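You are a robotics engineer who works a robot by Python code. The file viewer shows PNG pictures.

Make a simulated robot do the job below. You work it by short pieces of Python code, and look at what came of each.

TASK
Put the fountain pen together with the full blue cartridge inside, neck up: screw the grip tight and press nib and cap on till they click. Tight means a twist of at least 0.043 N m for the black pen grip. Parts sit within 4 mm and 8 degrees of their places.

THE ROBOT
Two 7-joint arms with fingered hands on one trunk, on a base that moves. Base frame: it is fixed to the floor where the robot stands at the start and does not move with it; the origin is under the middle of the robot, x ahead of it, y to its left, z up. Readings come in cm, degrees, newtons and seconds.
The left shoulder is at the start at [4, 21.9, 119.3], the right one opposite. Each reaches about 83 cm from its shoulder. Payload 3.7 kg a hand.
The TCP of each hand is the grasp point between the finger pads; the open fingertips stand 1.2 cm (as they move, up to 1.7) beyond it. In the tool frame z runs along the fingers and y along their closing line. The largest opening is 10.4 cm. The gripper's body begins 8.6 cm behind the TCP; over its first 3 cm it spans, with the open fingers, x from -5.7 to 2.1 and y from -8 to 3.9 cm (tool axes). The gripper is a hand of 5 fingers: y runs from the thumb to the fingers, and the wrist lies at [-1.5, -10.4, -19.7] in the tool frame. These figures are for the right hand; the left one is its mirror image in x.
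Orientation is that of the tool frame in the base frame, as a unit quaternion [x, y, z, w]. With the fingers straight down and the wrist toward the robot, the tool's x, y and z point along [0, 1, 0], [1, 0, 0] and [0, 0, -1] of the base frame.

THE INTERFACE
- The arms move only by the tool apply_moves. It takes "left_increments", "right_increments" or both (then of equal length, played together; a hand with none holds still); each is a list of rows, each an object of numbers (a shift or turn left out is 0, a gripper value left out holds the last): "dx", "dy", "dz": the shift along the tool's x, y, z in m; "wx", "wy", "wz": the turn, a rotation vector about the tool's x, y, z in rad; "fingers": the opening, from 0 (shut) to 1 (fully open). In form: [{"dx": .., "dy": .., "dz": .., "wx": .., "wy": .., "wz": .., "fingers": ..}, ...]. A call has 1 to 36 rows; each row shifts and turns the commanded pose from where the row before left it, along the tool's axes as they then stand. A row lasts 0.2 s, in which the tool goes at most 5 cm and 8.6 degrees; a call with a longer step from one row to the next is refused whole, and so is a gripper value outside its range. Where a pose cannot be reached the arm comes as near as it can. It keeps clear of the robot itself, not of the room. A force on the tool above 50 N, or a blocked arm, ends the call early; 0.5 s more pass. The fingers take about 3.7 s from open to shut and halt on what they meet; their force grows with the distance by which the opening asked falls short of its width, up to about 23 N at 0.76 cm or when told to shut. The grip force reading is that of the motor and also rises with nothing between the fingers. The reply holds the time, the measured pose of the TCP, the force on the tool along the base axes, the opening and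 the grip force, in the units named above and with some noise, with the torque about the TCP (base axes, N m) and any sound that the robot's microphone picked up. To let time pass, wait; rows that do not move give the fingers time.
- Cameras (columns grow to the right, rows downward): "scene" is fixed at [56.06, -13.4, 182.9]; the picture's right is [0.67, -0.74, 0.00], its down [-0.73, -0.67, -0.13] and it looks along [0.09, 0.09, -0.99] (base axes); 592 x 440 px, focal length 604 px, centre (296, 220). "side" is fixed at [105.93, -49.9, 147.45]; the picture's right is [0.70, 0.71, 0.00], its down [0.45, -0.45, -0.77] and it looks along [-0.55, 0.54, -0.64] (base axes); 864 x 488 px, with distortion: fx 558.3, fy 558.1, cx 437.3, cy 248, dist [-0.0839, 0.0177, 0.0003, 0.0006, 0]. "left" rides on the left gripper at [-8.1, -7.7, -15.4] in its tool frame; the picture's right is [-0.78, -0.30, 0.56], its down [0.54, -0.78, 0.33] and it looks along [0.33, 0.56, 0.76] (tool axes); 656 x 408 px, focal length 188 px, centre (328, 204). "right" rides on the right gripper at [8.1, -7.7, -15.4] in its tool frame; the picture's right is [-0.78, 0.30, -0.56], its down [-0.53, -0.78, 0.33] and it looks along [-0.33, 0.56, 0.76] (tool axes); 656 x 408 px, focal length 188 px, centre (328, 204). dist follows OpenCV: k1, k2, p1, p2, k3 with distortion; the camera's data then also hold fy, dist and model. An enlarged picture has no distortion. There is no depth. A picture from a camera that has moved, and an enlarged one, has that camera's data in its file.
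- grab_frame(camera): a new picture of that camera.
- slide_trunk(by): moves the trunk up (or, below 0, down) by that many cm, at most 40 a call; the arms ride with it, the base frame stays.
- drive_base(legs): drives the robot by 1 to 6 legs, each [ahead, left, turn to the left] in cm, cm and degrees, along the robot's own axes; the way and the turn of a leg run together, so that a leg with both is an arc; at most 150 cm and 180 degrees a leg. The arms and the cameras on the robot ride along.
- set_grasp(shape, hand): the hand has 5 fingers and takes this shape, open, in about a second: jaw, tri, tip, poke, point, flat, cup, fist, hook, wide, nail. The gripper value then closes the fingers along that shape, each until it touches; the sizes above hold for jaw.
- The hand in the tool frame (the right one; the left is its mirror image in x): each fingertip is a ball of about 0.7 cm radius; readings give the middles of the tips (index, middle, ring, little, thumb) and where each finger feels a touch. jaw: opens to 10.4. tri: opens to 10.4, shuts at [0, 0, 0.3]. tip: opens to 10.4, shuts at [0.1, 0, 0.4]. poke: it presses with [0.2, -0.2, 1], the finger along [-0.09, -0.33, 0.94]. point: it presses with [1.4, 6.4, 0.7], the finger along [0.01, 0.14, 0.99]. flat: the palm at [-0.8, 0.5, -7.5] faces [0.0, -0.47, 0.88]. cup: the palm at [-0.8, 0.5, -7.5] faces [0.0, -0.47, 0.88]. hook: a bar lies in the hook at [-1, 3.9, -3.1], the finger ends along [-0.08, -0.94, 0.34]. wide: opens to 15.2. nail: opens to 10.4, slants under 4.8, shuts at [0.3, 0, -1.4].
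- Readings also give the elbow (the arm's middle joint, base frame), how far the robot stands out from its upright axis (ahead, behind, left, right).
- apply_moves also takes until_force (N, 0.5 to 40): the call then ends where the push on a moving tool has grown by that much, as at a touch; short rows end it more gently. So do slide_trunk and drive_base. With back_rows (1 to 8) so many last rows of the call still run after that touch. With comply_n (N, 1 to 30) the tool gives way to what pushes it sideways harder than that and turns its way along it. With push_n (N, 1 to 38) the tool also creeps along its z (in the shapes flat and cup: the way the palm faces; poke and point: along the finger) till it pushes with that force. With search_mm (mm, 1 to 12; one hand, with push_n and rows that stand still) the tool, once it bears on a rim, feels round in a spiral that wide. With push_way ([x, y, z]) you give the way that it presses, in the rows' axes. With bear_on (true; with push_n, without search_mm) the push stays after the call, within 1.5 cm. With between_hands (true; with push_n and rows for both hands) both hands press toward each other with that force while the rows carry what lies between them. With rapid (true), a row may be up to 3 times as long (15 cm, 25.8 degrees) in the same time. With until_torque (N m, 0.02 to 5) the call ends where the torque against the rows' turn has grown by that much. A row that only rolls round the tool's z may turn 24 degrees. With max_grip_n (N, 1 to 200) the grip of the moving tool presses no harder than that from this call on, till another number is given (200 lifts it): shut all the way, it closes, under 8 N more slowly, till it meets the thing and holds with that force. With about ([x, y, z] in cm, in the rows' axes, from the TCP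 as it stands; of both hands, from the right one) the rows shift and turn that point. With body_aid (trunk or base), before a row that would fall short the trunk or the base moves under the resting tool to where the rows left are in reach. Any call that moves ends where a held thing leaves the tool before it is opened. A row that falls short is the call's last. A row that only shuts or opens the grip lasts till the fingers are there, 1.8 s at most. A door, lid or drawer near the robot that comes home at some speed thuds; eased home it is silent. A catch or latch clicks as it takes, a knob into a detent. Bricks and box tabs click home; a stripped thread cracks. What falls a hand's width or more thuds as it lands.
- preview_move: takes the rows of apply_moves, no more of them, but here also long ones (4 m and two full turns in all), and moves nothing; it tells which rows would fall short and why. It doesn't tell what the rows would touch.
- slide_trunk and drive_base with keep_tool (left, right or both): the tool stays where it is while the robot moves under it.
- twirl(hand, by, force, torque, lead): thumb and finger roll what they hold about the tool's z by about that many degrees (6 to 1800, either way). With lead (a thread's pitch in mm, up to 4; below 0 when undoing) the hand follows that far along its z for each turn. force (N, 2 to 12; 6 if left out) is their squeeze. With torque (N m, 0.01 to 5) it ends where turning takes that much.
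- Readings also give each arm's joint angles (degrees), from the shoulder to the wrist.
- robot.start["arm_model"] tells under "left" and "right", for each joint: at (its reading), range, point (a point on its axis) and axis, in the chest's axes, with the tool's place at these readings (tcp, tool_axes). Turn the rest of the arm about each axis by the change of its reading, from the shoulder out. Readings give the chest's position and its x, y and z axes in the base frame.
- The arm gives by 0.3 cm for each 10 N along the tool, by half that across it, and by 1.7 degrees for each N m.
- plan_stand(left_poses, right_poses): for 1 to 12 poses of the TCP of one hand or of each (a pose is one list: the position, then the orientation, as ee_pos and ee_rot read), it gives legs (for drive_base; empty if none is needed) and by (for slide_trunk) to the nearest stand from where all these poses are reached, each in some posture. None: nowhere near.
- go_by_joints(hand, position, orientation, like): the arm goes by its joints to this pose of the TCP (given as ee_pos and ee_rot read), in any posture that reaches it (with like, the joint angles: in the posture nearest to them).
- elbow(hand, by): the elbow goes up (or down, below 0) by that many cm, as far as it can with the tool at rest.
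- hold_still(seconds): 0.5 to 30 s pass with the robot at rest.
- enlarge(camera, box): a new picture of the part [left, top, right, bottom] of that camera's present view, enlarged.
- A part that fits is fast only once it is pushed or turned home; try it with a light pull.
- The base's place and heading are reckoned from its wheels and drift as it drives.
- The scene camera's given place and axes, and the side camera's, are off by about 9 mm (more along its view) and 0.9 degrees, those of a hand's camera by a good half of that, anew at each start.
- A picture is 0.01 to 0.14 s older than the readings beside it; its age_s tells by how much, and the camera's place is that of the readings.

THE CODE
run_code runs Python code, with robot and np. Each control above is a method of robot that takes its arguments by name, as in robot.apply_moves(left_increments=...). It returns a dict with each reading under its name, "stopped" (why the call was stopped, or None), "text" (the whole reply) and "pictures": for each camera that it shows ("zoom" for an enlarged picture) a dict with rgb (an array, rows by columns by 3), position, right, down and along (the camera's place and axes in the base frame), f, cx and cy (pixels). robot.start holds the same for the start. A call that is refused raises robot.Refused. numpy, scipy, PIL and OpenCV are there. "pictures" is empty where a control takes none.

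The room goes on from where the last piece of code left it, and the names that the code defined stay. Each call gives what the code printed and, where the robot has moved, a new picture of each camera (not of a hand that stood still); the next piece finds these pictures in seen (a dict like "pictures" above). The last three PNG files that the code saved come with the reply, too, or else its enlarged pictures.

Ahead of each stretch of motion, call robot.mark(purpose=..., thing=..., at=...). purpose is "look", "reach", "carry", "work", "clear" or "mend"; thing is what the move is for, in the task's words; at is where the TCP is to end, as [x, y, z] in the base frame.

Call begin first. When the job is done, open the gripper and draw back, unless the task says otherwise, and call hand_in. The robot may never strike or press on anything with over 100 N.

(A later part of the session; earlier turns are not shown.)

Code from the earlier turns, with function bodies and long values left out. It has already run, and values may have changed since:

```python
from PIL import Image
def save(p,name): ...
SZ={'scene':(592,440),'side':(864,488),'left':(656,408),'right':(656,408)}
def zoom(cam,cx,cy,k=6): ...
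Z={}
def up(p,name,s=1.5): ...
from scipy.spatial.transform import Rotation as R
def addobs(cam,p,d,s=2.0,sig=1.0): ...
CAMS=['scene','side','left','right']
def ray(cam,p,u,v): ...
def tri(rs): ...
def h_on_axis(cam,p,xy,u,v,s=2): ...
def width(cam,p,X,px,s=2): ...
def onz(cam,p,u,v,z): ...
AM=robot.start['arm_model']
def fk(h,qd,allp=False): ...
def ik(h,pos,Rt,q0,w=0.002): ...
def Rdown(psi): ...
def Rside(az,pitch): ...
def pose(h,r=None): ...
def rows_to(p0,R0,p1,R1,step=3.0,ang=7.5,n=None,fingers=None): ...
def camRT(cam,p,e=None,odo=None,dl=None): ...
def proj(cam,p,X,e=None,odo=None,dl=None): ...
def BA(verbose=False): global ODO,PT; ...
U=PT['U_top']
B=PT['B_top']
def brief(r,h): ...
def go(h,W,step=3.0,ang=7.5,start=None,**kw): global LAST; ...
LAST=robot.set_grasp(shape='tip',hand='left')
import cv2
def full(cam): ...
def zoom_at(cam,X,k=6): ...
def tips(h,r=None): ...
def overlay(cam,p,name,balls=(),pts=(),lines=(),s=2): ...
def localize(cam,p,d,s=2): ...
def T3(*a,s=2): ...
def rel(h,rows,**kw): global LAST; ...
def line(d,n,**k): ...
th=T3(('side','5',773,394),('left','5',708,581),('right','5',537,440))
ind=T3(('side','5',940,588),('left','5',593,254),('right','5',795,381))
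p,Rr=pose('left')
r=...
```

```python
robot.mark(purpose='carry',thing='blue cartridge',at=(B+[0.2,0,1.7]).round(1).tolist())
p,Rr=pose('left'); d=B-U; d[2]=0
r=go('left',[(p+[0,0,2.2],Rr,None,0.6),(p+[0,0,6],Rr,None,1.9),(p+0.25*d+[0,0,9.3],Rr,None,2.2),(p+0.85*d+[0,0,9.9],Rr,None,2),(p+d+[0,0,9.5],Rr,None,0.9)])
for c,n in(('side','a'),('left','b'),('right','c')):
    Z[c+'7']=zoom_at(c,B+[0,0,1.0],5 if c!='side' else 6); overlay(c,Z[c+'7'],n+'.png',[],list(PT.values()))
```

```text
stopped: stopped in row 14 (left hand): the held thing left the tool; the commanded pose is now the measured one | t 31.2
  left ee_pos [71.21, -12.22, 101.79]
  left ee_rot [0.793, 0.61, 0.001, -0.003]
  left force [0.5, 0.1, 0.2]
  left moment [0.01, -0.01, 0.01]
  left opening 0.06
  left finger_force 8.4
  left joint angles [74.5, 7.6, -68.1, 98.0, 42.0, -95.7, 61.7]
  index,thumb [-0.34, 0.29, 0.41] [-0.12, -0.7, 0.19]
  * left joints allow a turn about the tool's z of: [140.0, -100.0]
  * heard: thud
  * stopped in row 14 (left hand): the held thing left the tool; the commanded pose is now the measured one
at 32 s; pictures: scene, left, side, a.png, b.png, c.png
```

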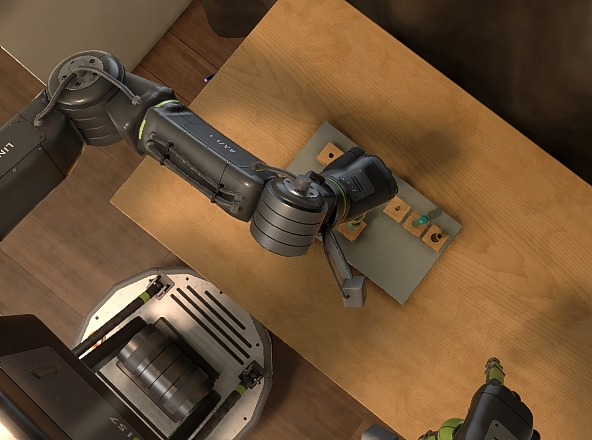

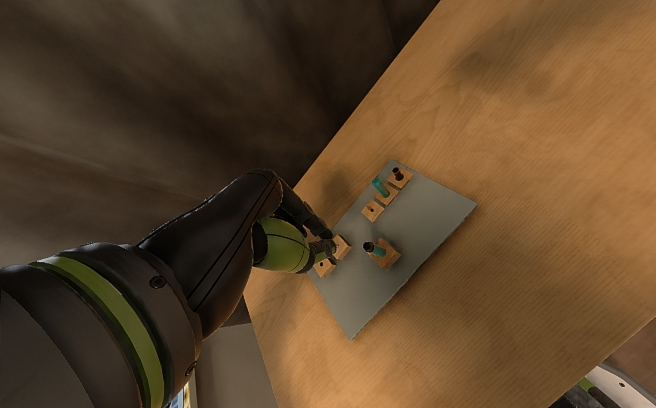

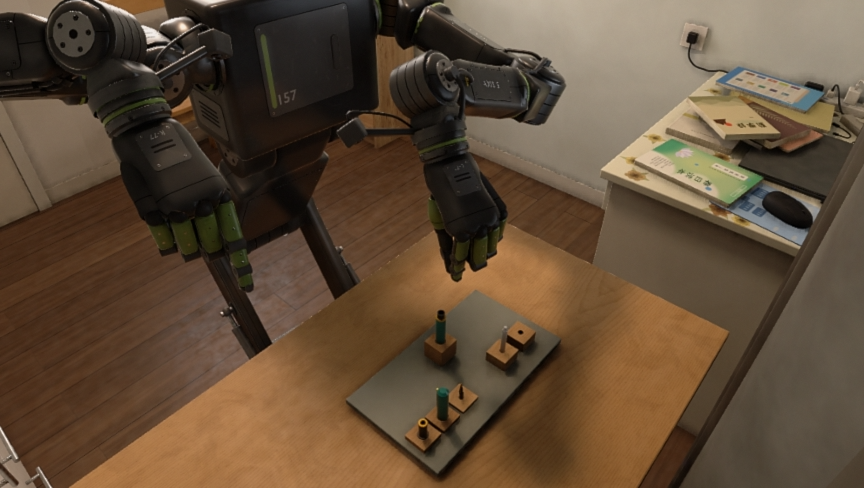

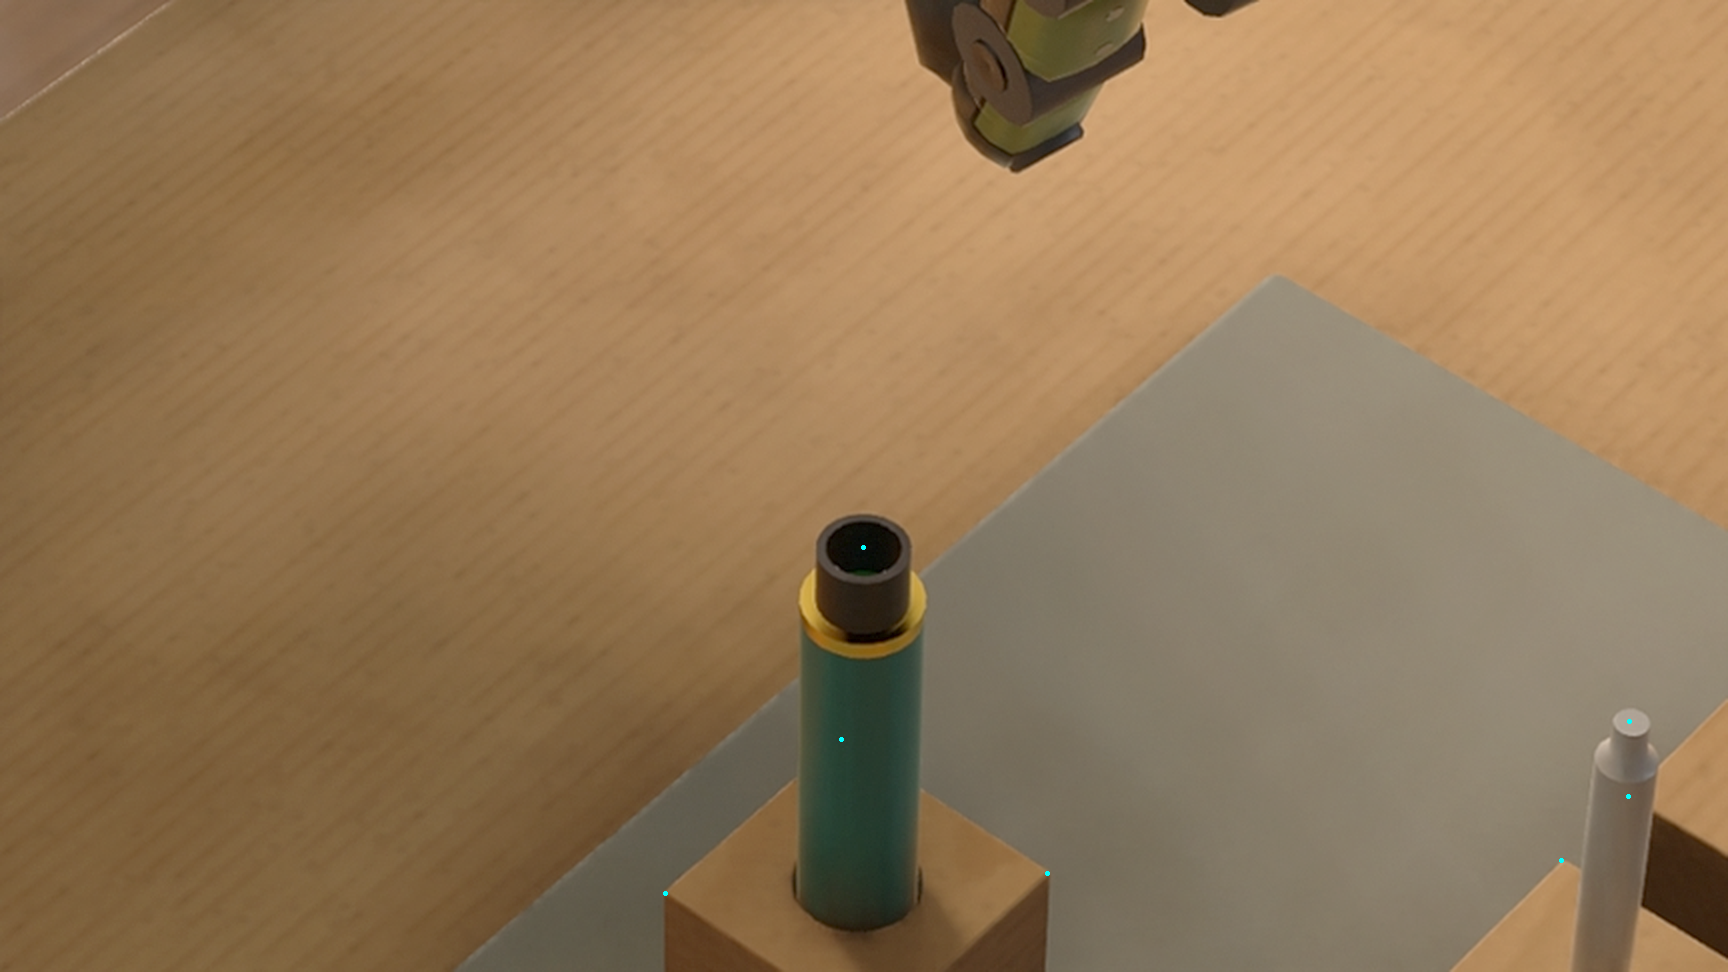

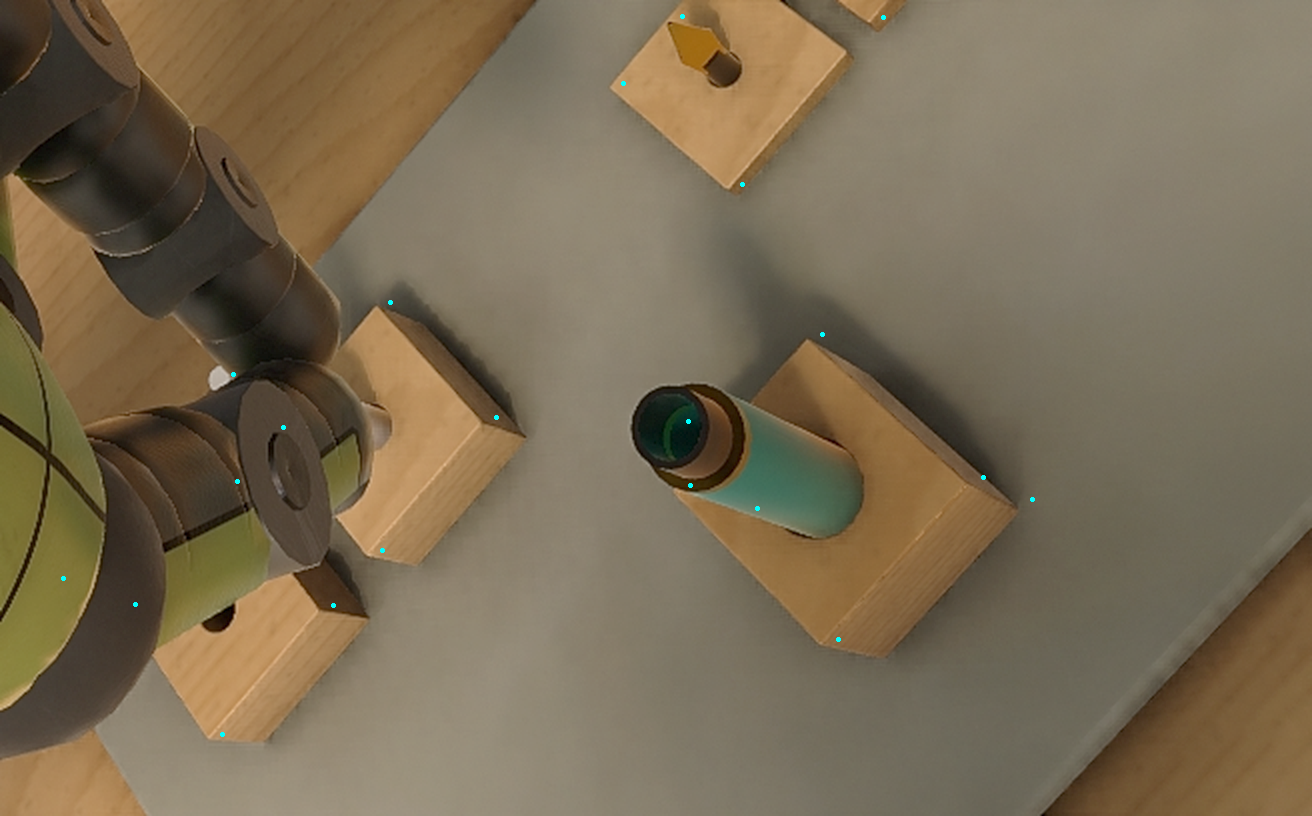

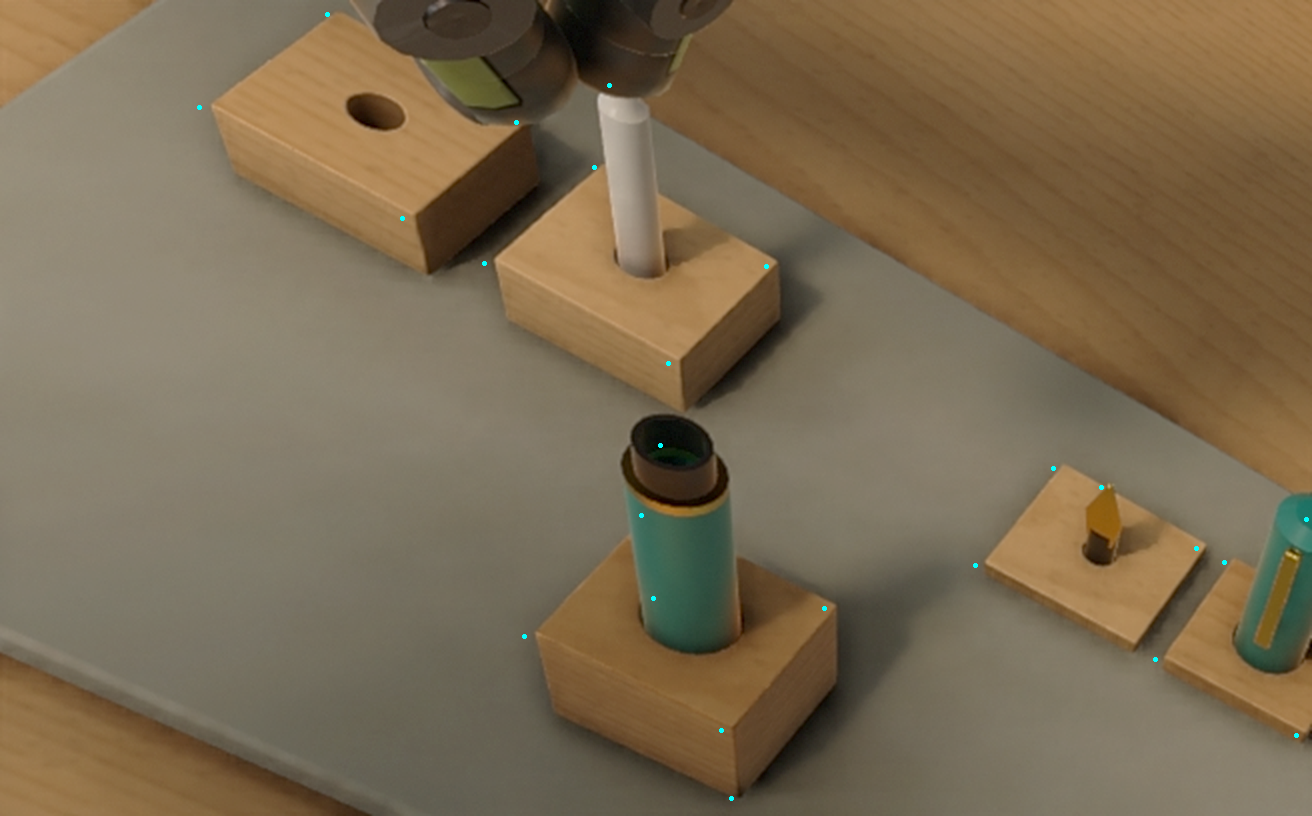

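```python
a=seen['scene']; Image.fromarray(a['rgb']).crop((160,30,260,130)).resize((600,600),Image.LANCZOS).save('a.png')
up(full('scene'),'b.png',2); up(zoom('scene',200,70,3),'c.png',2)
```

```text
at 35 s; pictures: a.png, b.png, c.png
```

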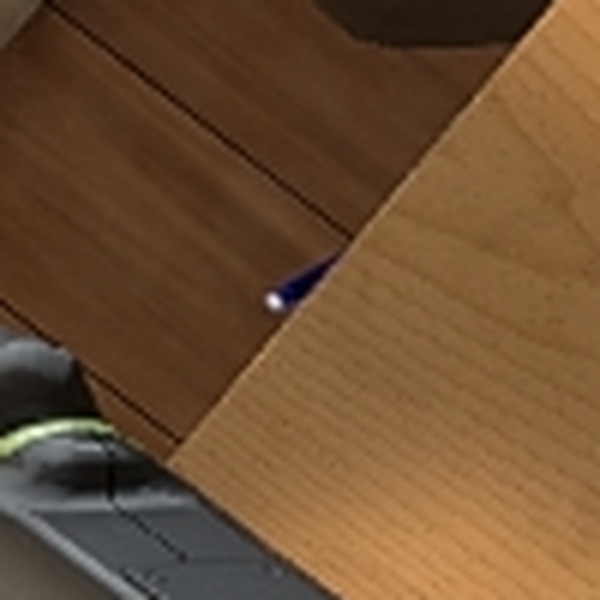

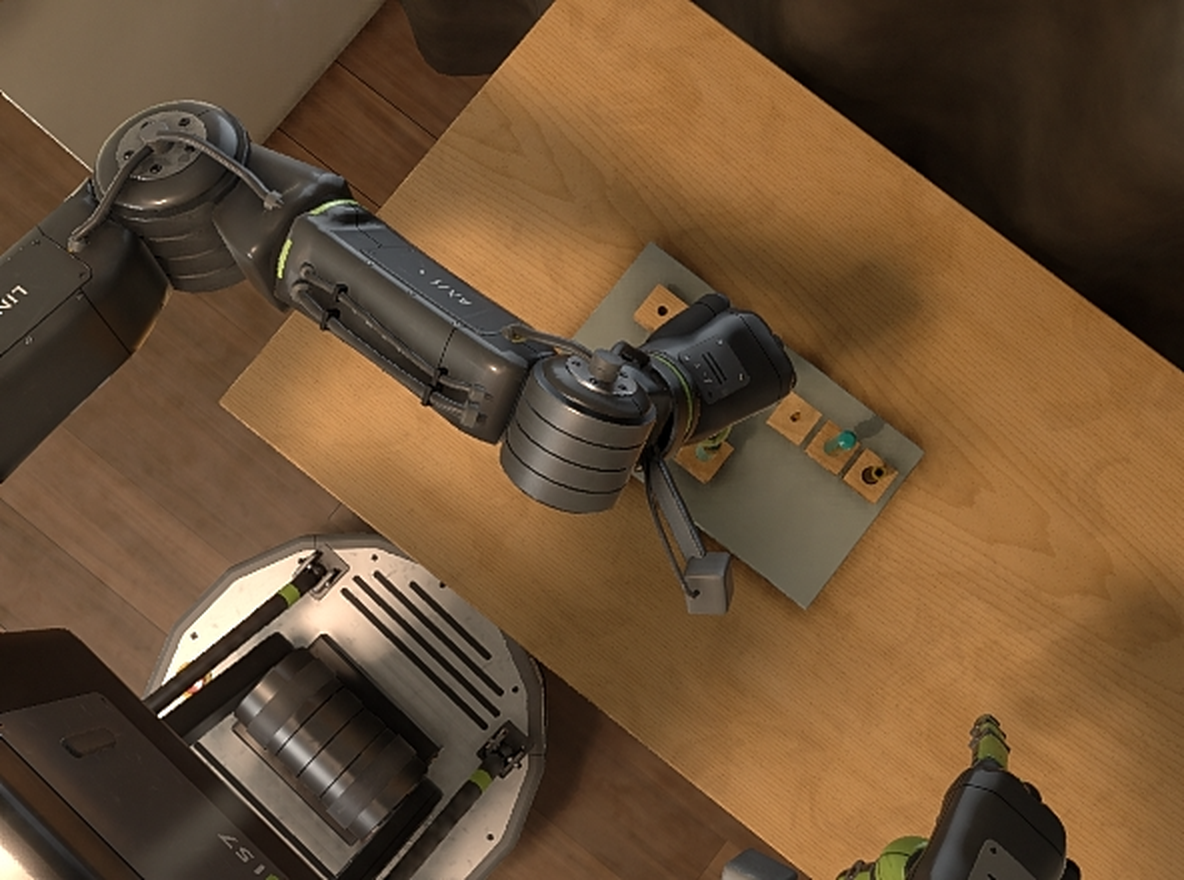

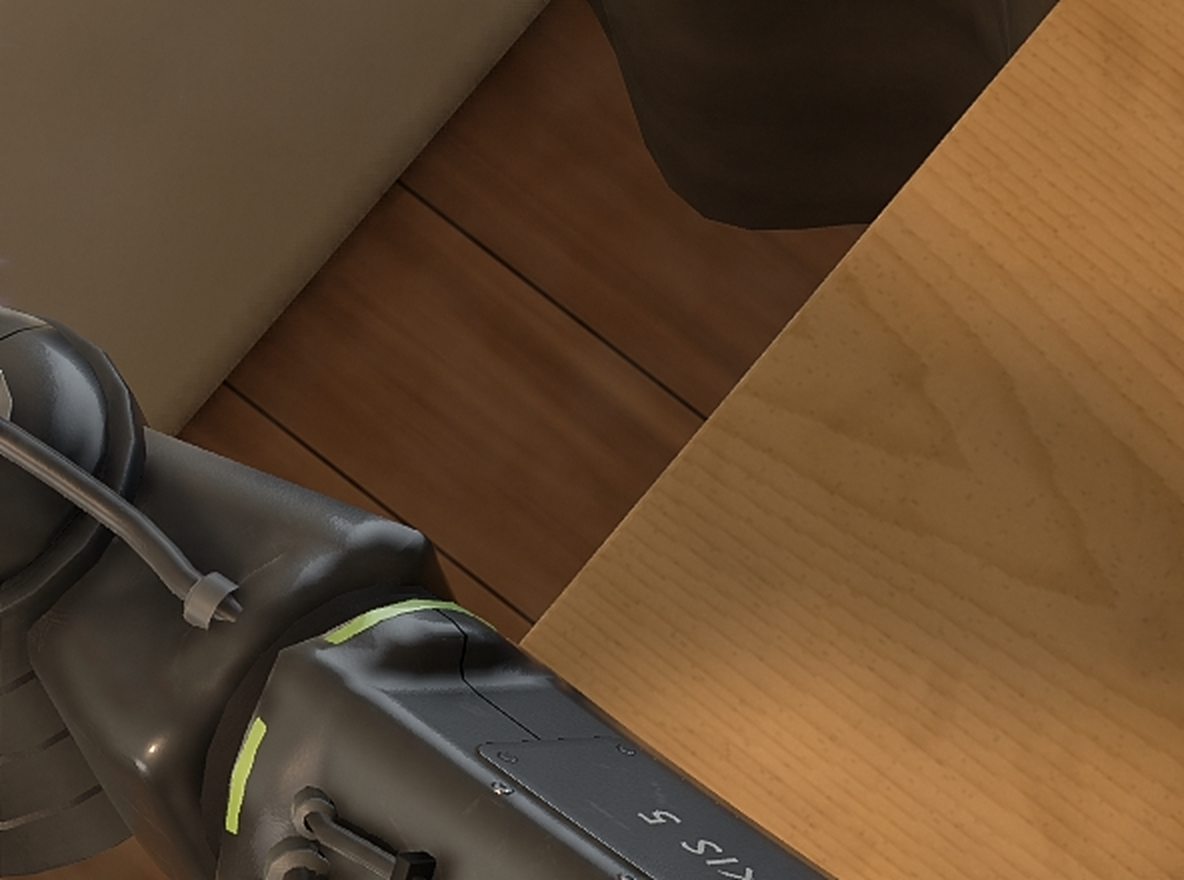

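```python
def blue(p):
    a=p['rgb'].astype(int); m=((a[...,2]>a[...,0]+18)&(a[...,2]>a[...,1]+18)).astype(np.uint8)
    n,l,s,c=cv2.connectedComponentsWithStats(m); return [(c[i].round(1).tolist(),int(s[i,4])) for i in range(1,n) if s[i,4]>=4]
for z in (84,60,30,0): print(onz('scene',a,209,77,z).round(1))
for cam in CAMS:
    W_,H_=SZ[cam]
    for i in range(3):
        for j in range(3):
            p=zoom(cam,W_*(i+.5)/3,H_*(j+.5)/3,3); b=blue(p)
            if b: print(cam,i,j,b[:6])
overlay('side',zoom('side',700,380,2.5),'a.png',s=1.3); overlay('right',zoom('right',160,280,2),'b.png',s=1.6); overlay('left',zoom('left',260,360,3),'c.png',s=1.3)
for uv in [(88,121),(133,72),(190,3),(215,35),(245,36)]: print('desk/curtain foot',onz('scene',a,*uv,0).round(1))
```

```text
[73.1 20.8 84. ]
[77.3 29.2 60. ]
[82.7 39.6 30. ]
[88. 50.  0.]
side 2 0 [([489.8, 246.0], 2373), ([537.1, 236.9], 34)]
side 2 1 [([349.5, 16.0], 4), ([384.1, 85.2], 67), ([507.5, 140.7], 50), ([485.8, 139.6], 8), ([531.3, 151.9], 329)]
left 0 2 [([524.9, 386.6], 350), ([529.5, 403.7], 78)]
desk/curtain foot [52.4 67.2  0. ]
desk/curtain foot [73.  68.3 -0. ]
desk/curtain foot [101.3  71.2   0. ]
desk/curtain foot [99.2 58.2  0. ]
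desk/curtain foot [105.4  51.1   0. ]
at 39 s; pictures: a.png, b.png, c.png
```

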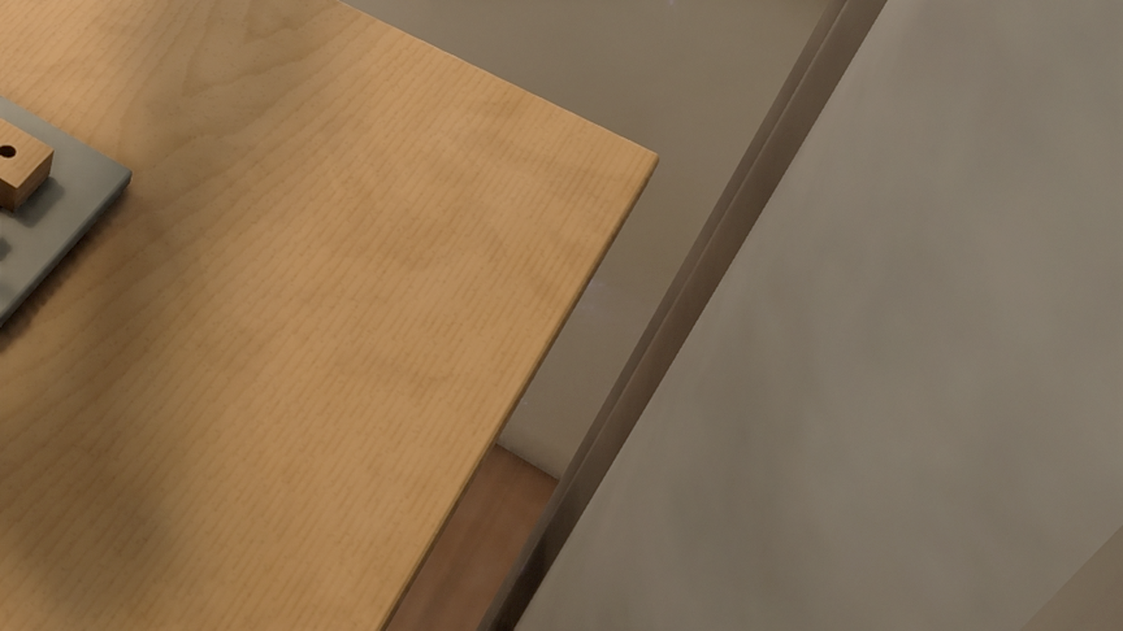

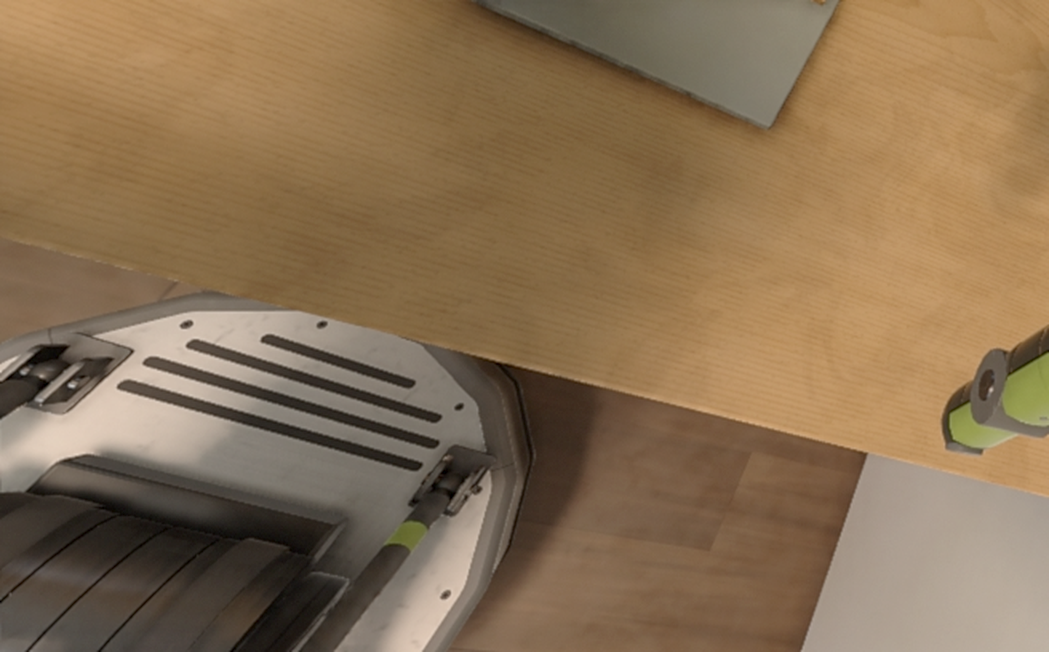

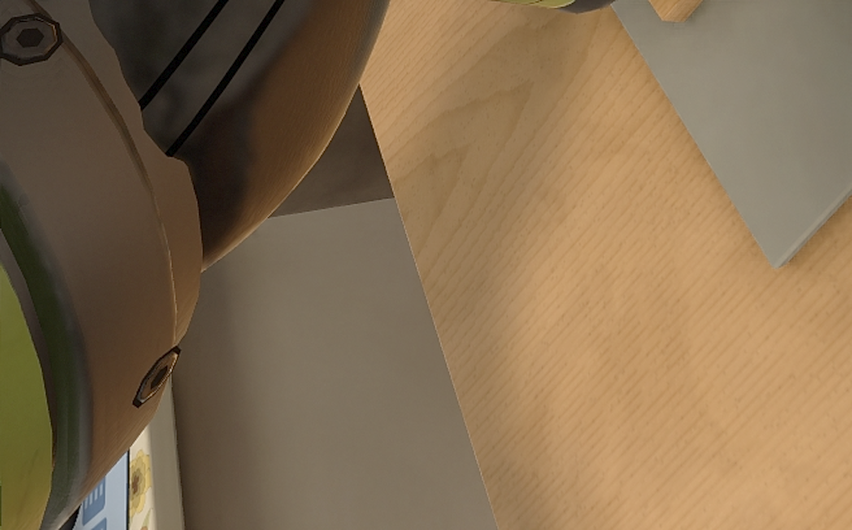

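```python
p,Rr=pose('left')
W=[(np.array([68,2,104.]),Rdown(-8),0.2),(np.array([58,38,100.]),Rdown(10),0.2)]
rows=rows_to(p,Rr,*W[0][:2])+rows_to(*W[0][:2],*W[1][:2])
t=robot.preview_move(left_increments=rows)['text'];print(t)
if 'every row' in t:
    robot.mark(purpose='mend',thing='blue cartridge',at=[58,38,100])
    r=go('left',W,step=3.5)
    p=full('left'); print(blue(p)); overlay('left',p,'a.png',pts=[(x,y,0) for x in (60,80,100) for y in (10,30,50)],s=2)
```

```text
every row is in reach
left fingertips at the last pose, as now bent (base frame): [[58.6, 37.8, 99.4], [57.5, 38.9, 105.1], [57.1, 40.4, 105.9], [56.8, 41.5, 106.4], [57.4, 38.0, 99.6]]
stopped: None | t 45.3
  left ee_pos [57.94, 38.11, 99.93]
  left ee_rot [0.643, 0.766, 0.0, 0.0]
  left force [-0.5, -0.1, 0.4]
  left moment [-0.02, -0.01, -0.01]
  left opening 1.9
  left finger_force 0.0
  left joint angles [51.0, 108.7, -58.3, 129.7, 69.2, -49.2, 45.9]
  index,thumb [0.05, 1.96, 0.54] [0.08, -1.81, 0.25]
  * left joints allow a turn about the tool's z of: [210.0, -70.0]
[([145.0, 129.5], 16)]
at 45 s; pictures: scene, left, side, a.png
```

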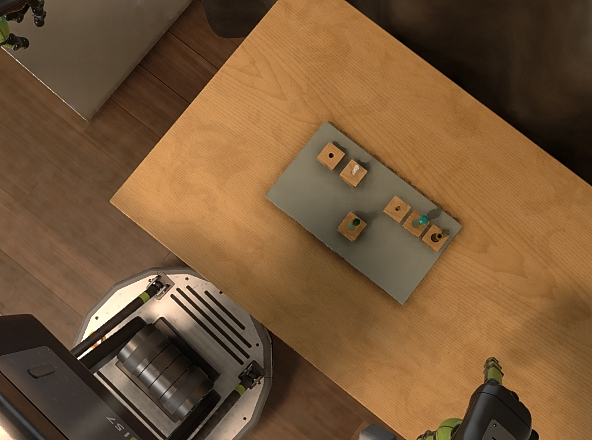

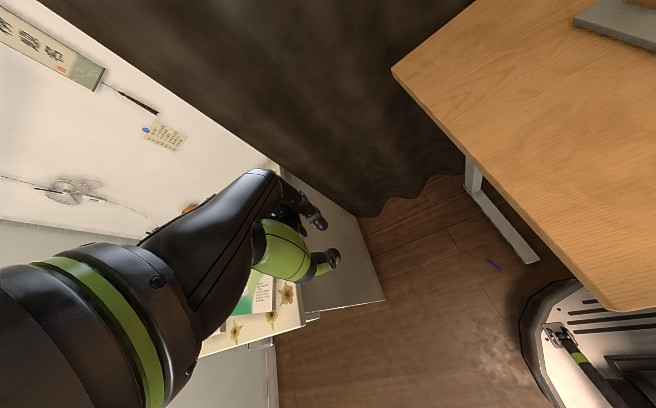

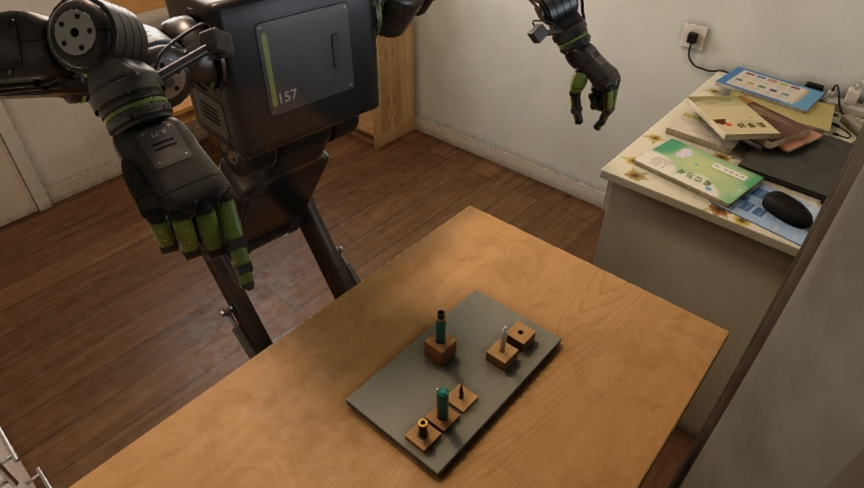

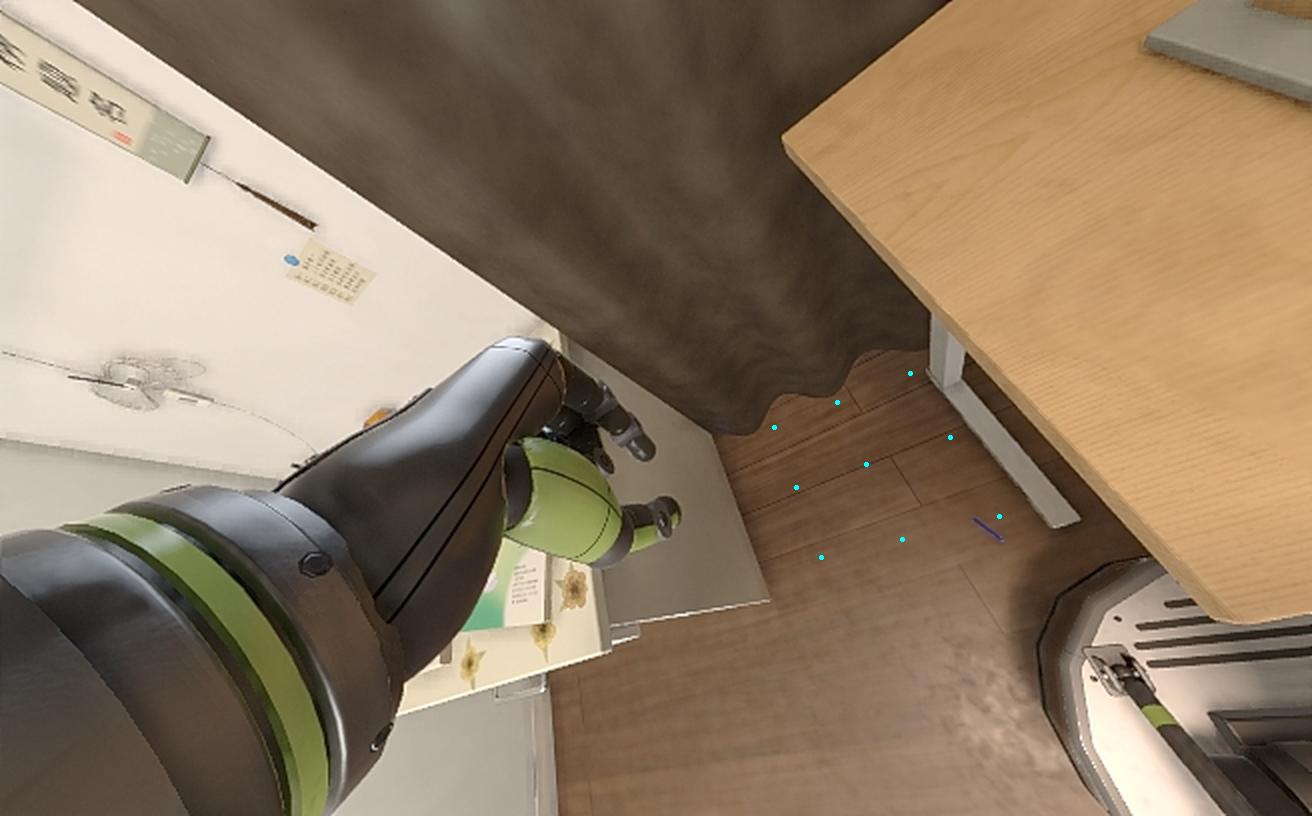

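```python
Z['leftF']=zoom('left',505,255,6); overlay('left',Z['leftF'],'a.png',s=2); print(blue(Z['leftF']))
PF=full('left')
for n,uv,z in [('foot',(1052,528),2),('foot',(1081,521),2),('leg',(940,385),2),('desk',(770,601),0),('desktop',(611,652),75),('base',(1038,660),3),('base',(1110,562),3),('tablecorner',(1222,612),85)]: print(n,onz('left',PF,uv[0]/2,uv[1]/2,z).round(1))
overlay('left',zoom('left',570,290,3),'b.png',s=1.5)
PS=full('side')
def sideray(u,v):
    q=cv2.undistortPoints(np.array([[[u,v]]],float),np.array([[558.3,0,437.3],[0,558.1,248],[0,0,1]]),np.array([-0.0839,0.0177,0.0003,0.0006,0]))[0,0]
    return q[0]*PS['f']+PS['cx'],q[1]*PS['f']+PS['cy']
for n,uv,z in [('shelf',(378,148),0),('shelf',(414,128),0),('shelf',(290,102),0),('wall',(600,208),0),('door',(0,226),0),('backwall',(120,175),0),('desktop',(602,170),75)]: print(n,onz('side',PS,*sideray(*uv),z).round(1))
print(robot.start['text'][-400:])
```

```text
[([261.9, 261.9], 1034)]
foot [55.5  3.4  2. ]
foot [55.6 -1.4  2. ]
leg [93.1  6.1  2. ]
desk [52.4 67.3  0. ]
desktop [49.7 62.7 75. ]
base [33.9 17.6  3. ]
base [47.8 -1.   3. ]
tablecorner [47.7 18.3 85. ]
shelf [-103.5  113.     0. ]
shelf [-107.1  142.6    0. ]
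shelf [-186.3  110.9    0. ]
wall [ 10.1 151.6   0. ]
door [-170.8  -56.2    0. ]
backwall [-174.7    1.4    0. ]
desktop [50.1 63.7 75. ]
75, 5.94, 0.0], [-4.29, 5.69, -1.94], [-0.01, -5.88, 0.22]]
right_joint angles: [-3.1, 104.9, 24.2, 132.0, -92.8, 69.9, -129.3]
right_elbow: [6.43, -52.37, 128.02]
trunk travel left (down, up): [-43.0, 4.2]
robot x, y, heading: [-0.05, -0.02, -0.1]
stands out: [60.3, 32.3, 45.9, 60.0]
chest position: [0.09, -0.1, 119.25]
chest axes: [[1.0, 0.0, -0.0018], [0.0, 1.0, 0.0009], [0.0018, -0.0009, 1.0]]
at 48 s; pictures: a.png, b.png
```

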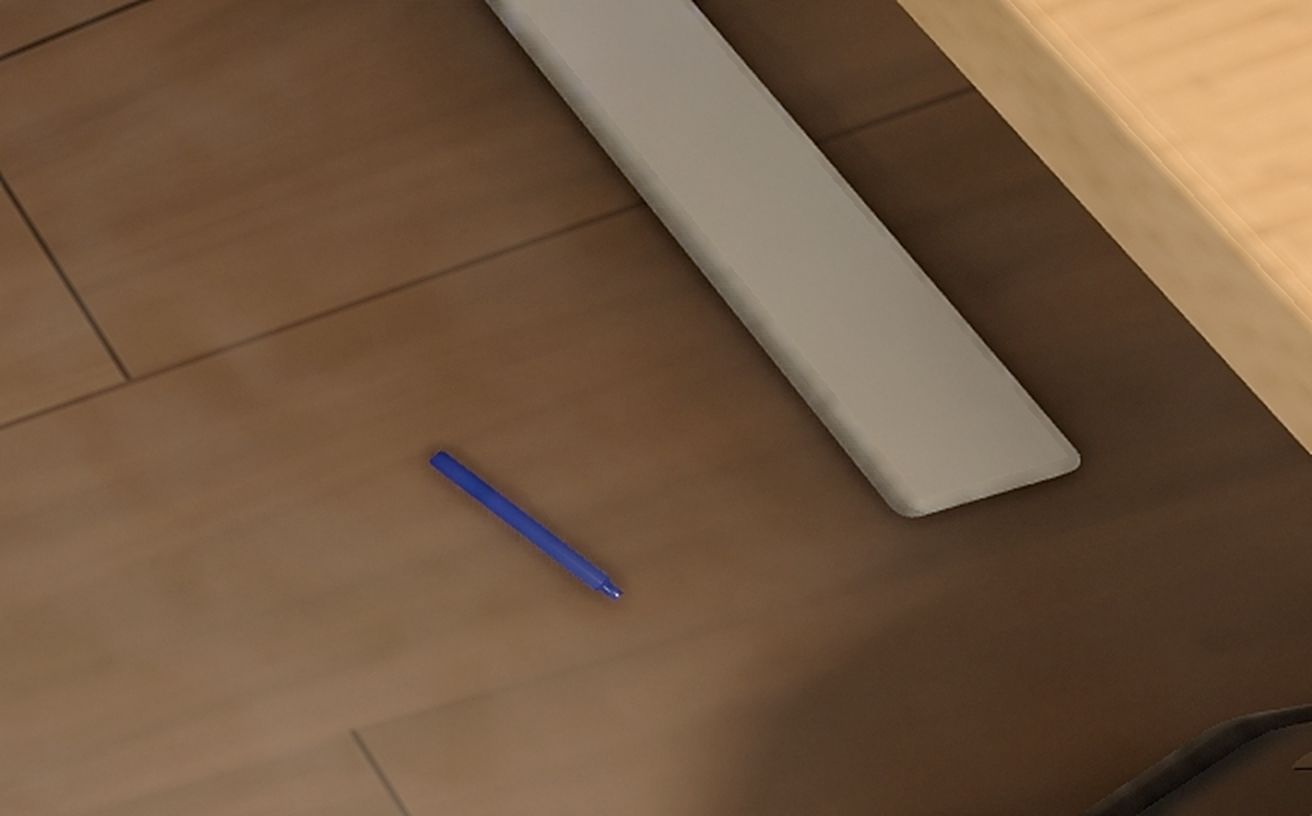

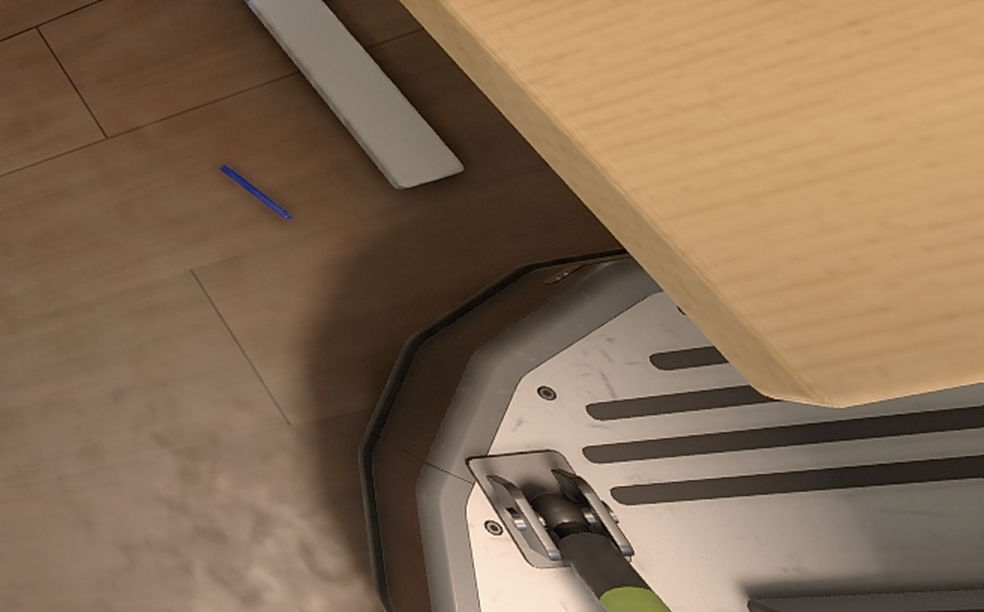

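```python
e0=onz('left',Z['leftF'],435/2,457/2,.35); e1=onz('left',Z['leftF'],619/2,596/2,.35)
print('butt',e0.round(1),'neck',e1.round(1),np.linalg.norm(e0-e1)); azc=np.degrees(np.arctan2(*(e0-e1)[[1,0]])); print(azc)
F=(e0+e1)/2; RF=Rdown(azc-90)
quat=lambda M:R.from_matrix(M).as_quat().round(5).tolist()
print(robot.plan_stand(left_poses=[[F[0],F[1],-0.6]+quat(RF)])['text'])
def Rz(a): return R.from_euler('z',a,degrees=True).as_matrix()
lo,hi=np.array(AM['left']['range']).T
for b in [(15,18,-65),(16,20,-70),(17,24,-75),(18,28,-80),(17,12,-60)]:
    Q=Rz(b[2]); o=np.array([b[0],b[1],76.3]); X=Q.T@(np.array([F[0],F[1],-0.7])-o)
    sols=[]
    for s in ([10,10,-40,30,40,-30,50],[10,10,-80,30,0,-30,90],[10,10,0,30,60,-30,0],[10,10,0,30,-60,30,-60]):
        q,e,m=ik('left',X,Q.T@RF,np.array(s,float),w=0.0005); sols.append((m,e,q))
    print(b,X.round(1),'cam dist',np.linalg.norm((F+RF@[-8.1,-7.7,-15.4]-o)[:2]).round(1),'shoulder',(Q@[3.8,22,0]+o).round(1))
    for m,e,q in sols: print('   ',round(m),round(e,2),q.round(),(Q@fk('left',q,True)[2][3]+o).round())
```

```text
butt [60.9 14.6  0.3] neck [55.  11.8  0.3] 6.5477711902686115
25.643369799668328
legs: None
by: None
(15, 18, -65) [ 22.5  36.9 -77. ] cam dist 32.3 shoulder [36.5 23.9 76.3]
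    26 0.0 [ -3.  24. -37.  28.  27.  19.  18.] [47. 29. 47.]
    0 0.74 [  5.  32. -81.  35. -90. -26. 172.] [51. 27. 48.]
    26 0.0 [ -2.  25. -42.  28.  35.  19.  14.] [48. 29. 47.]
    26 0.0 [ -6.  19. -11.  28. -17.  18.  38.] [45. 29. 46.]
(16, 20, -70) [ 20.7  37.1 -77. ] cam dist 31.5 shoulder [38.  24.  76.3]
    30 0.0 [ -8.  23. -28.  32.  29.  17.  13.] [48. 30. 47.]
    0 0.24 [  2.  31. -75.  34. -90. -27. 172.] [52. 27. 48.]
    30 0.0 [ -7.  25. -35.  32.  40.  18.   7.] [49. 30. 47.]
    30 0.0 [-10.  18.  -9.  32.  -9.  16.  33.] [46. 30. 46.]
(17, 24, -75) [ 21.   36.7 -77. ] cam dist 31.1 shoulder [39.2 26.  76.3]
    33 0.0 [-10.  20. -19.  35.  28.  13.   8.] [48. 32. 46.]
    4 0.01 [  1.  30. -70.  35. -86. -26. 168.] [53. 29. 48.]
    33 0.0 [ -9.  22. -27.  35.  44.  15.   0.] [49. 31. 47.]
    33 0.0 [-10.  16.  -6.  35.  -3.  12.  27.] [47. 32. 46.]
(18, 28, -80) [ 21.5  36.7 -77. ] cam dist 31.4 shoulder [40.3 28.1 76.3]
    34 0.0 [-10.  17. -10.  36.  28.  11.   5.] [48. 33. 46.]
    11 0.01 [ -2.  28. -60.  36. -84. -24. 161.] [54. 30. 48.]
    34 0.0 [-10.  19. -19.  36.  47.  12.  -7.] [50. 33. 46.]
    34 0.0 [-11.  14.  -1.  36.   2.  10.  21.] [47. 33. 46.]
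(17, 12, -60) [ 19.4  36.  -77. ] cam dist 30.6 shoulder [38.  19.7 76.3]
    29 0.0 [ -7.  26. -39.  31.  26.  21.  16.] [48. 28. 47.]
    0 0.72 [  4.  33. -87.  37. -90. -30. 172.] [53. 26. 49.]
    29 0.0 [ -6.  27. -44.  31.  34.  22.  13.] [48. 28. 47.]
    29 0.0 [-10.  20. -12.  31. -19.  21.  37.] [45. 28. 46.]
at 50 s; pictures: scene, side
```

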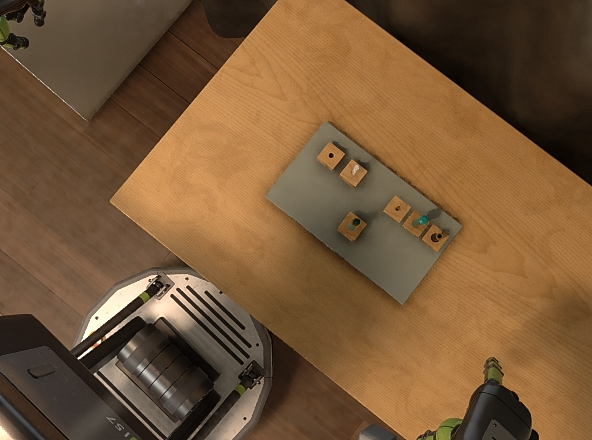

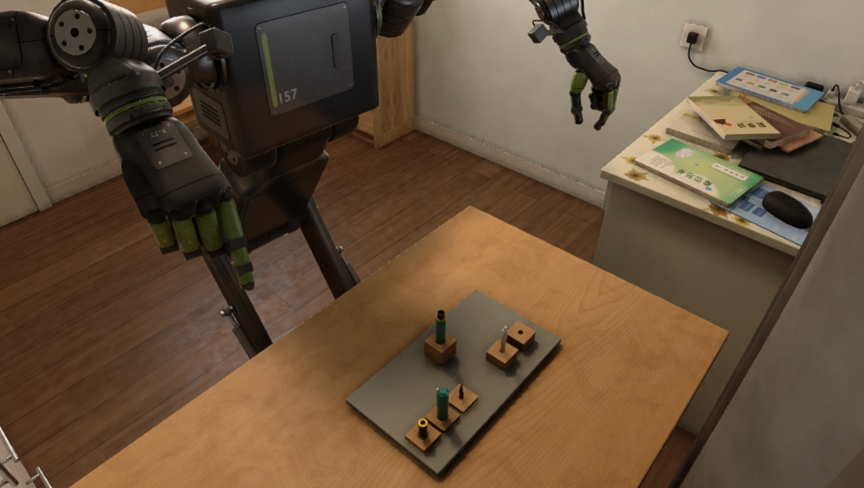

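```python
for z in (-0.6,2,5,10,20):
    for xy in ((43.5,32),(36,35)):
        print(z,xy,robot.plan_stand(left_poses=[[xy[0],xy[1],z]+quat(Rdown(9))])['text'].replace('\n',' '))
p,Rr=pose('left')
print(robot.preview_move(left_increments=rows_to(p,Rr,[43.5,32,42.3],Rdown(9),step=4))['text'])
print(robot.preview_move(left_increments=rows_to(p,Rr,[28,36,54],Rdown(9),step=4))['text'])
print(LAST['trunk travel left (down, up)'],LAST['chest position'],LAST['stands out'],LAST['left_elbow'])
```

```text
-0.6 (43.5, 32) legs: None by: None
-0.6 (36, 35) legs: None by: None
2 (43.5, 32) legs: None by: None
2 (36, 35) legs: [[-15.0, 15.0, 0.0], [0.0, 0.0, -30.0]] by: -40.0
5 (43.5, 32) legs: [[0.0, 7.5, 0.0]] by: -40.0
5 (36, 35) legs: [[0.0, 7.5, 0.0]] by: -40.0
10 (43.5, 32) legs: [[0.0, 7.5, 0.0]] by: -40.0
10 (36, 35) legs: [[0.0, 7.5, 0.0]] by: -40.0
20 (43.5, 32) legs: [] by: -40.0
20 (36, 35) legs: [] by: -40.0
every row is in reach
left fingertips at the last pose, as now bent (base frame): [[45.5, 32.1, 41.8], [43.0, 32.7, 47.0], [42.5, 34.2, 47.9], [42.2, 35.4, 48.5], [41.8, 31.6, 42.0]]
every row is in reach
left fingertips at the last pose, as now bent (base frame): [[30.0, 36.2, 53.5], [27.6, 36.7, 58.7], [27.1, 38.3, 59.6], [26.8, 39.4, 60.2], [26.4, 35.6, 53.7]]
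[-43.0, 4.2] [22.35, -4.83, 119.28] [44.8, 32.3, 59.4, 59.8] [20.1, 47.57, 125.76]
at 53 s; pictures: scene, side
```

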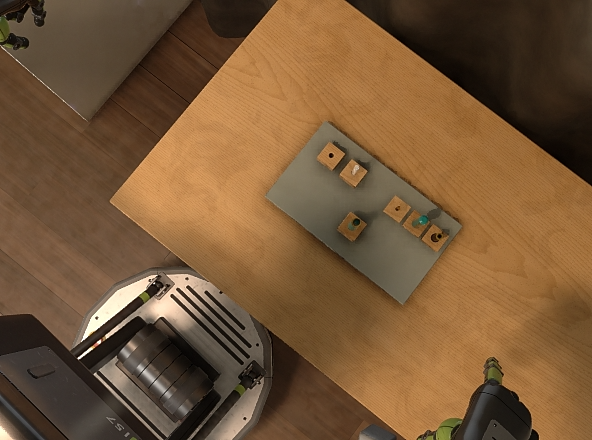

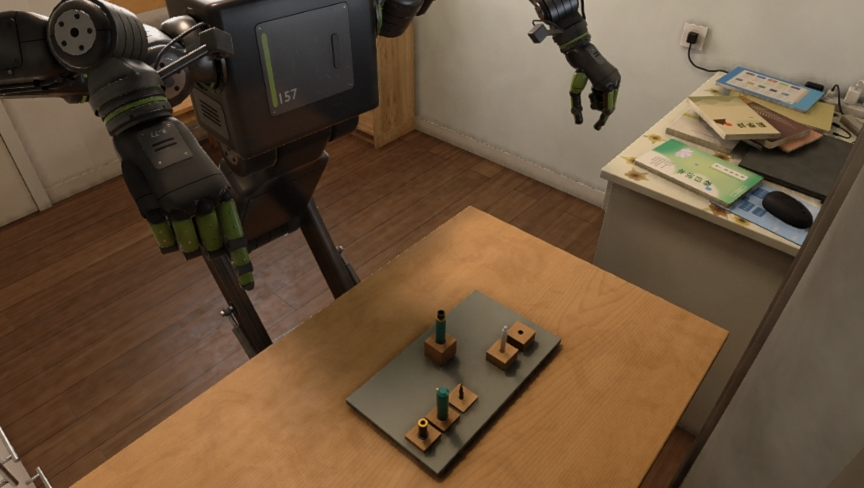

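```python
robot.mark(purpose='mend',thing='blue cartridge',at=[58,13,0])
LAST=robot.set_grasp(shape='nail',hand='left')
p,Rr=pose('left')
t=robot.preview_move(left_increments=rows_to(p,Rr,[34.5,35,54],Rdown(17),step=3.2))['text']; print(t)
if 'every row' in t:
    r=go('left',[([34.5,35,54],Rdown(17),0.18)],step=3.2)
    print(r['left_elbow'],r['stands out'])
    if r['stopped'] is None:
        LAST=r=robot.drive_base(legs=[[-28.5,22.9,-82]]); print(r['text'])
```

```text
every row is in reach
left fingertips at the last pose, as now bent (base frame): [[40.5, 36.7, 53.7], [34.1, 35.7, 58.6], [33.3, 37.1, 59.5], [32.9, 38.2, 60.1], [29.0, 33.2, 53.6]]
stopped: None | t 58.0
  left ee_pos [34.91, 35.16, 53.76]
  left ee_rot [0.596, 0.803, -0.001, 0.001]
  left force [0.2, 0.0, -0.3]
  left moment [0.0, -0.02, 0.0]
  left opening 1.87
  left finger_force 0.1
  left joint angles [14.7, 56.6, -116.1, 81.7, -46.7, -57.5, 160.0]
  index,thumb [-0.35, 1.67, -1.39] [-0.23, -1.69, -1.5]
  * left joints allow a turn about the tool's z of: [120.0, -280.0]
[30.25, 42.44, 100.84] [44.8, 32.3, 54.5, 59.8]
t: 62.1
left_ee_pos: [58.36, 20.46, 53.74]
left_ee_rot: [0.978, 0.209, -0.001, -0.001]
left_force: [-0.6, -0.8, -0.8]
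left_moment: [0.01, -0.01, 0.0]
left_opening: 1.87
left_finger_force: 0.0
left_shape: nail
left_fingertips: [[-0.35, 1.67, -1.39], [0.86, -0.48, -4.64], [2.52, -0.69, -5.5], [3.64, -0.85, -6.22], [-0.23, -1.69, -1.5]]
left_joint angles: [14.7, 56.6, -116.1, 81.8, -46.7, -57.5, 160.0]
left_elbow: [65.46, 26.0, 101.03]
right_ee_pos: [-8.65, -13.68, 111.71]
right_ee_rot: [0.998, 0.06, 0.001, -0.001]
right_force: [-0.2, 0.0, 0.0]
right_moment: [0.0, 0.02, 0.01]
right_opening: 9.77
right_finger_force: 0.0
right_shape: tip
right_fingertips: [[-0.01, 5.83, 0.23], [-0.93, -0.44, -4.69], [-2.48, -0.73, -5.5], [-3.7, -0.79, -6.19], [0.01, -6.09, 0.15]]
right_joint angles: [-3.4, 105.0, 24.1, 131.9, -92.9, 69.7, -129.3]
right_elbow: [-33.85, 15.04, 128.34]
trunk travel left (down, up): [-43.1, 4.1]
robot x, y, heading: [17.32, 28.16, -83.0]
stands out: [44.9, 32.3, 54.4, 59.9]
chest position: [17.38, 27.8, 119.36]
chest axes: [[0.1242, -0.9923, -0.0005], [0.9923, 0.1242, 0.0003], [-0.0002, -0.0005, 1.0]]
cut short: leg 1
at 62 s; pictures: scene, right, left, side
```

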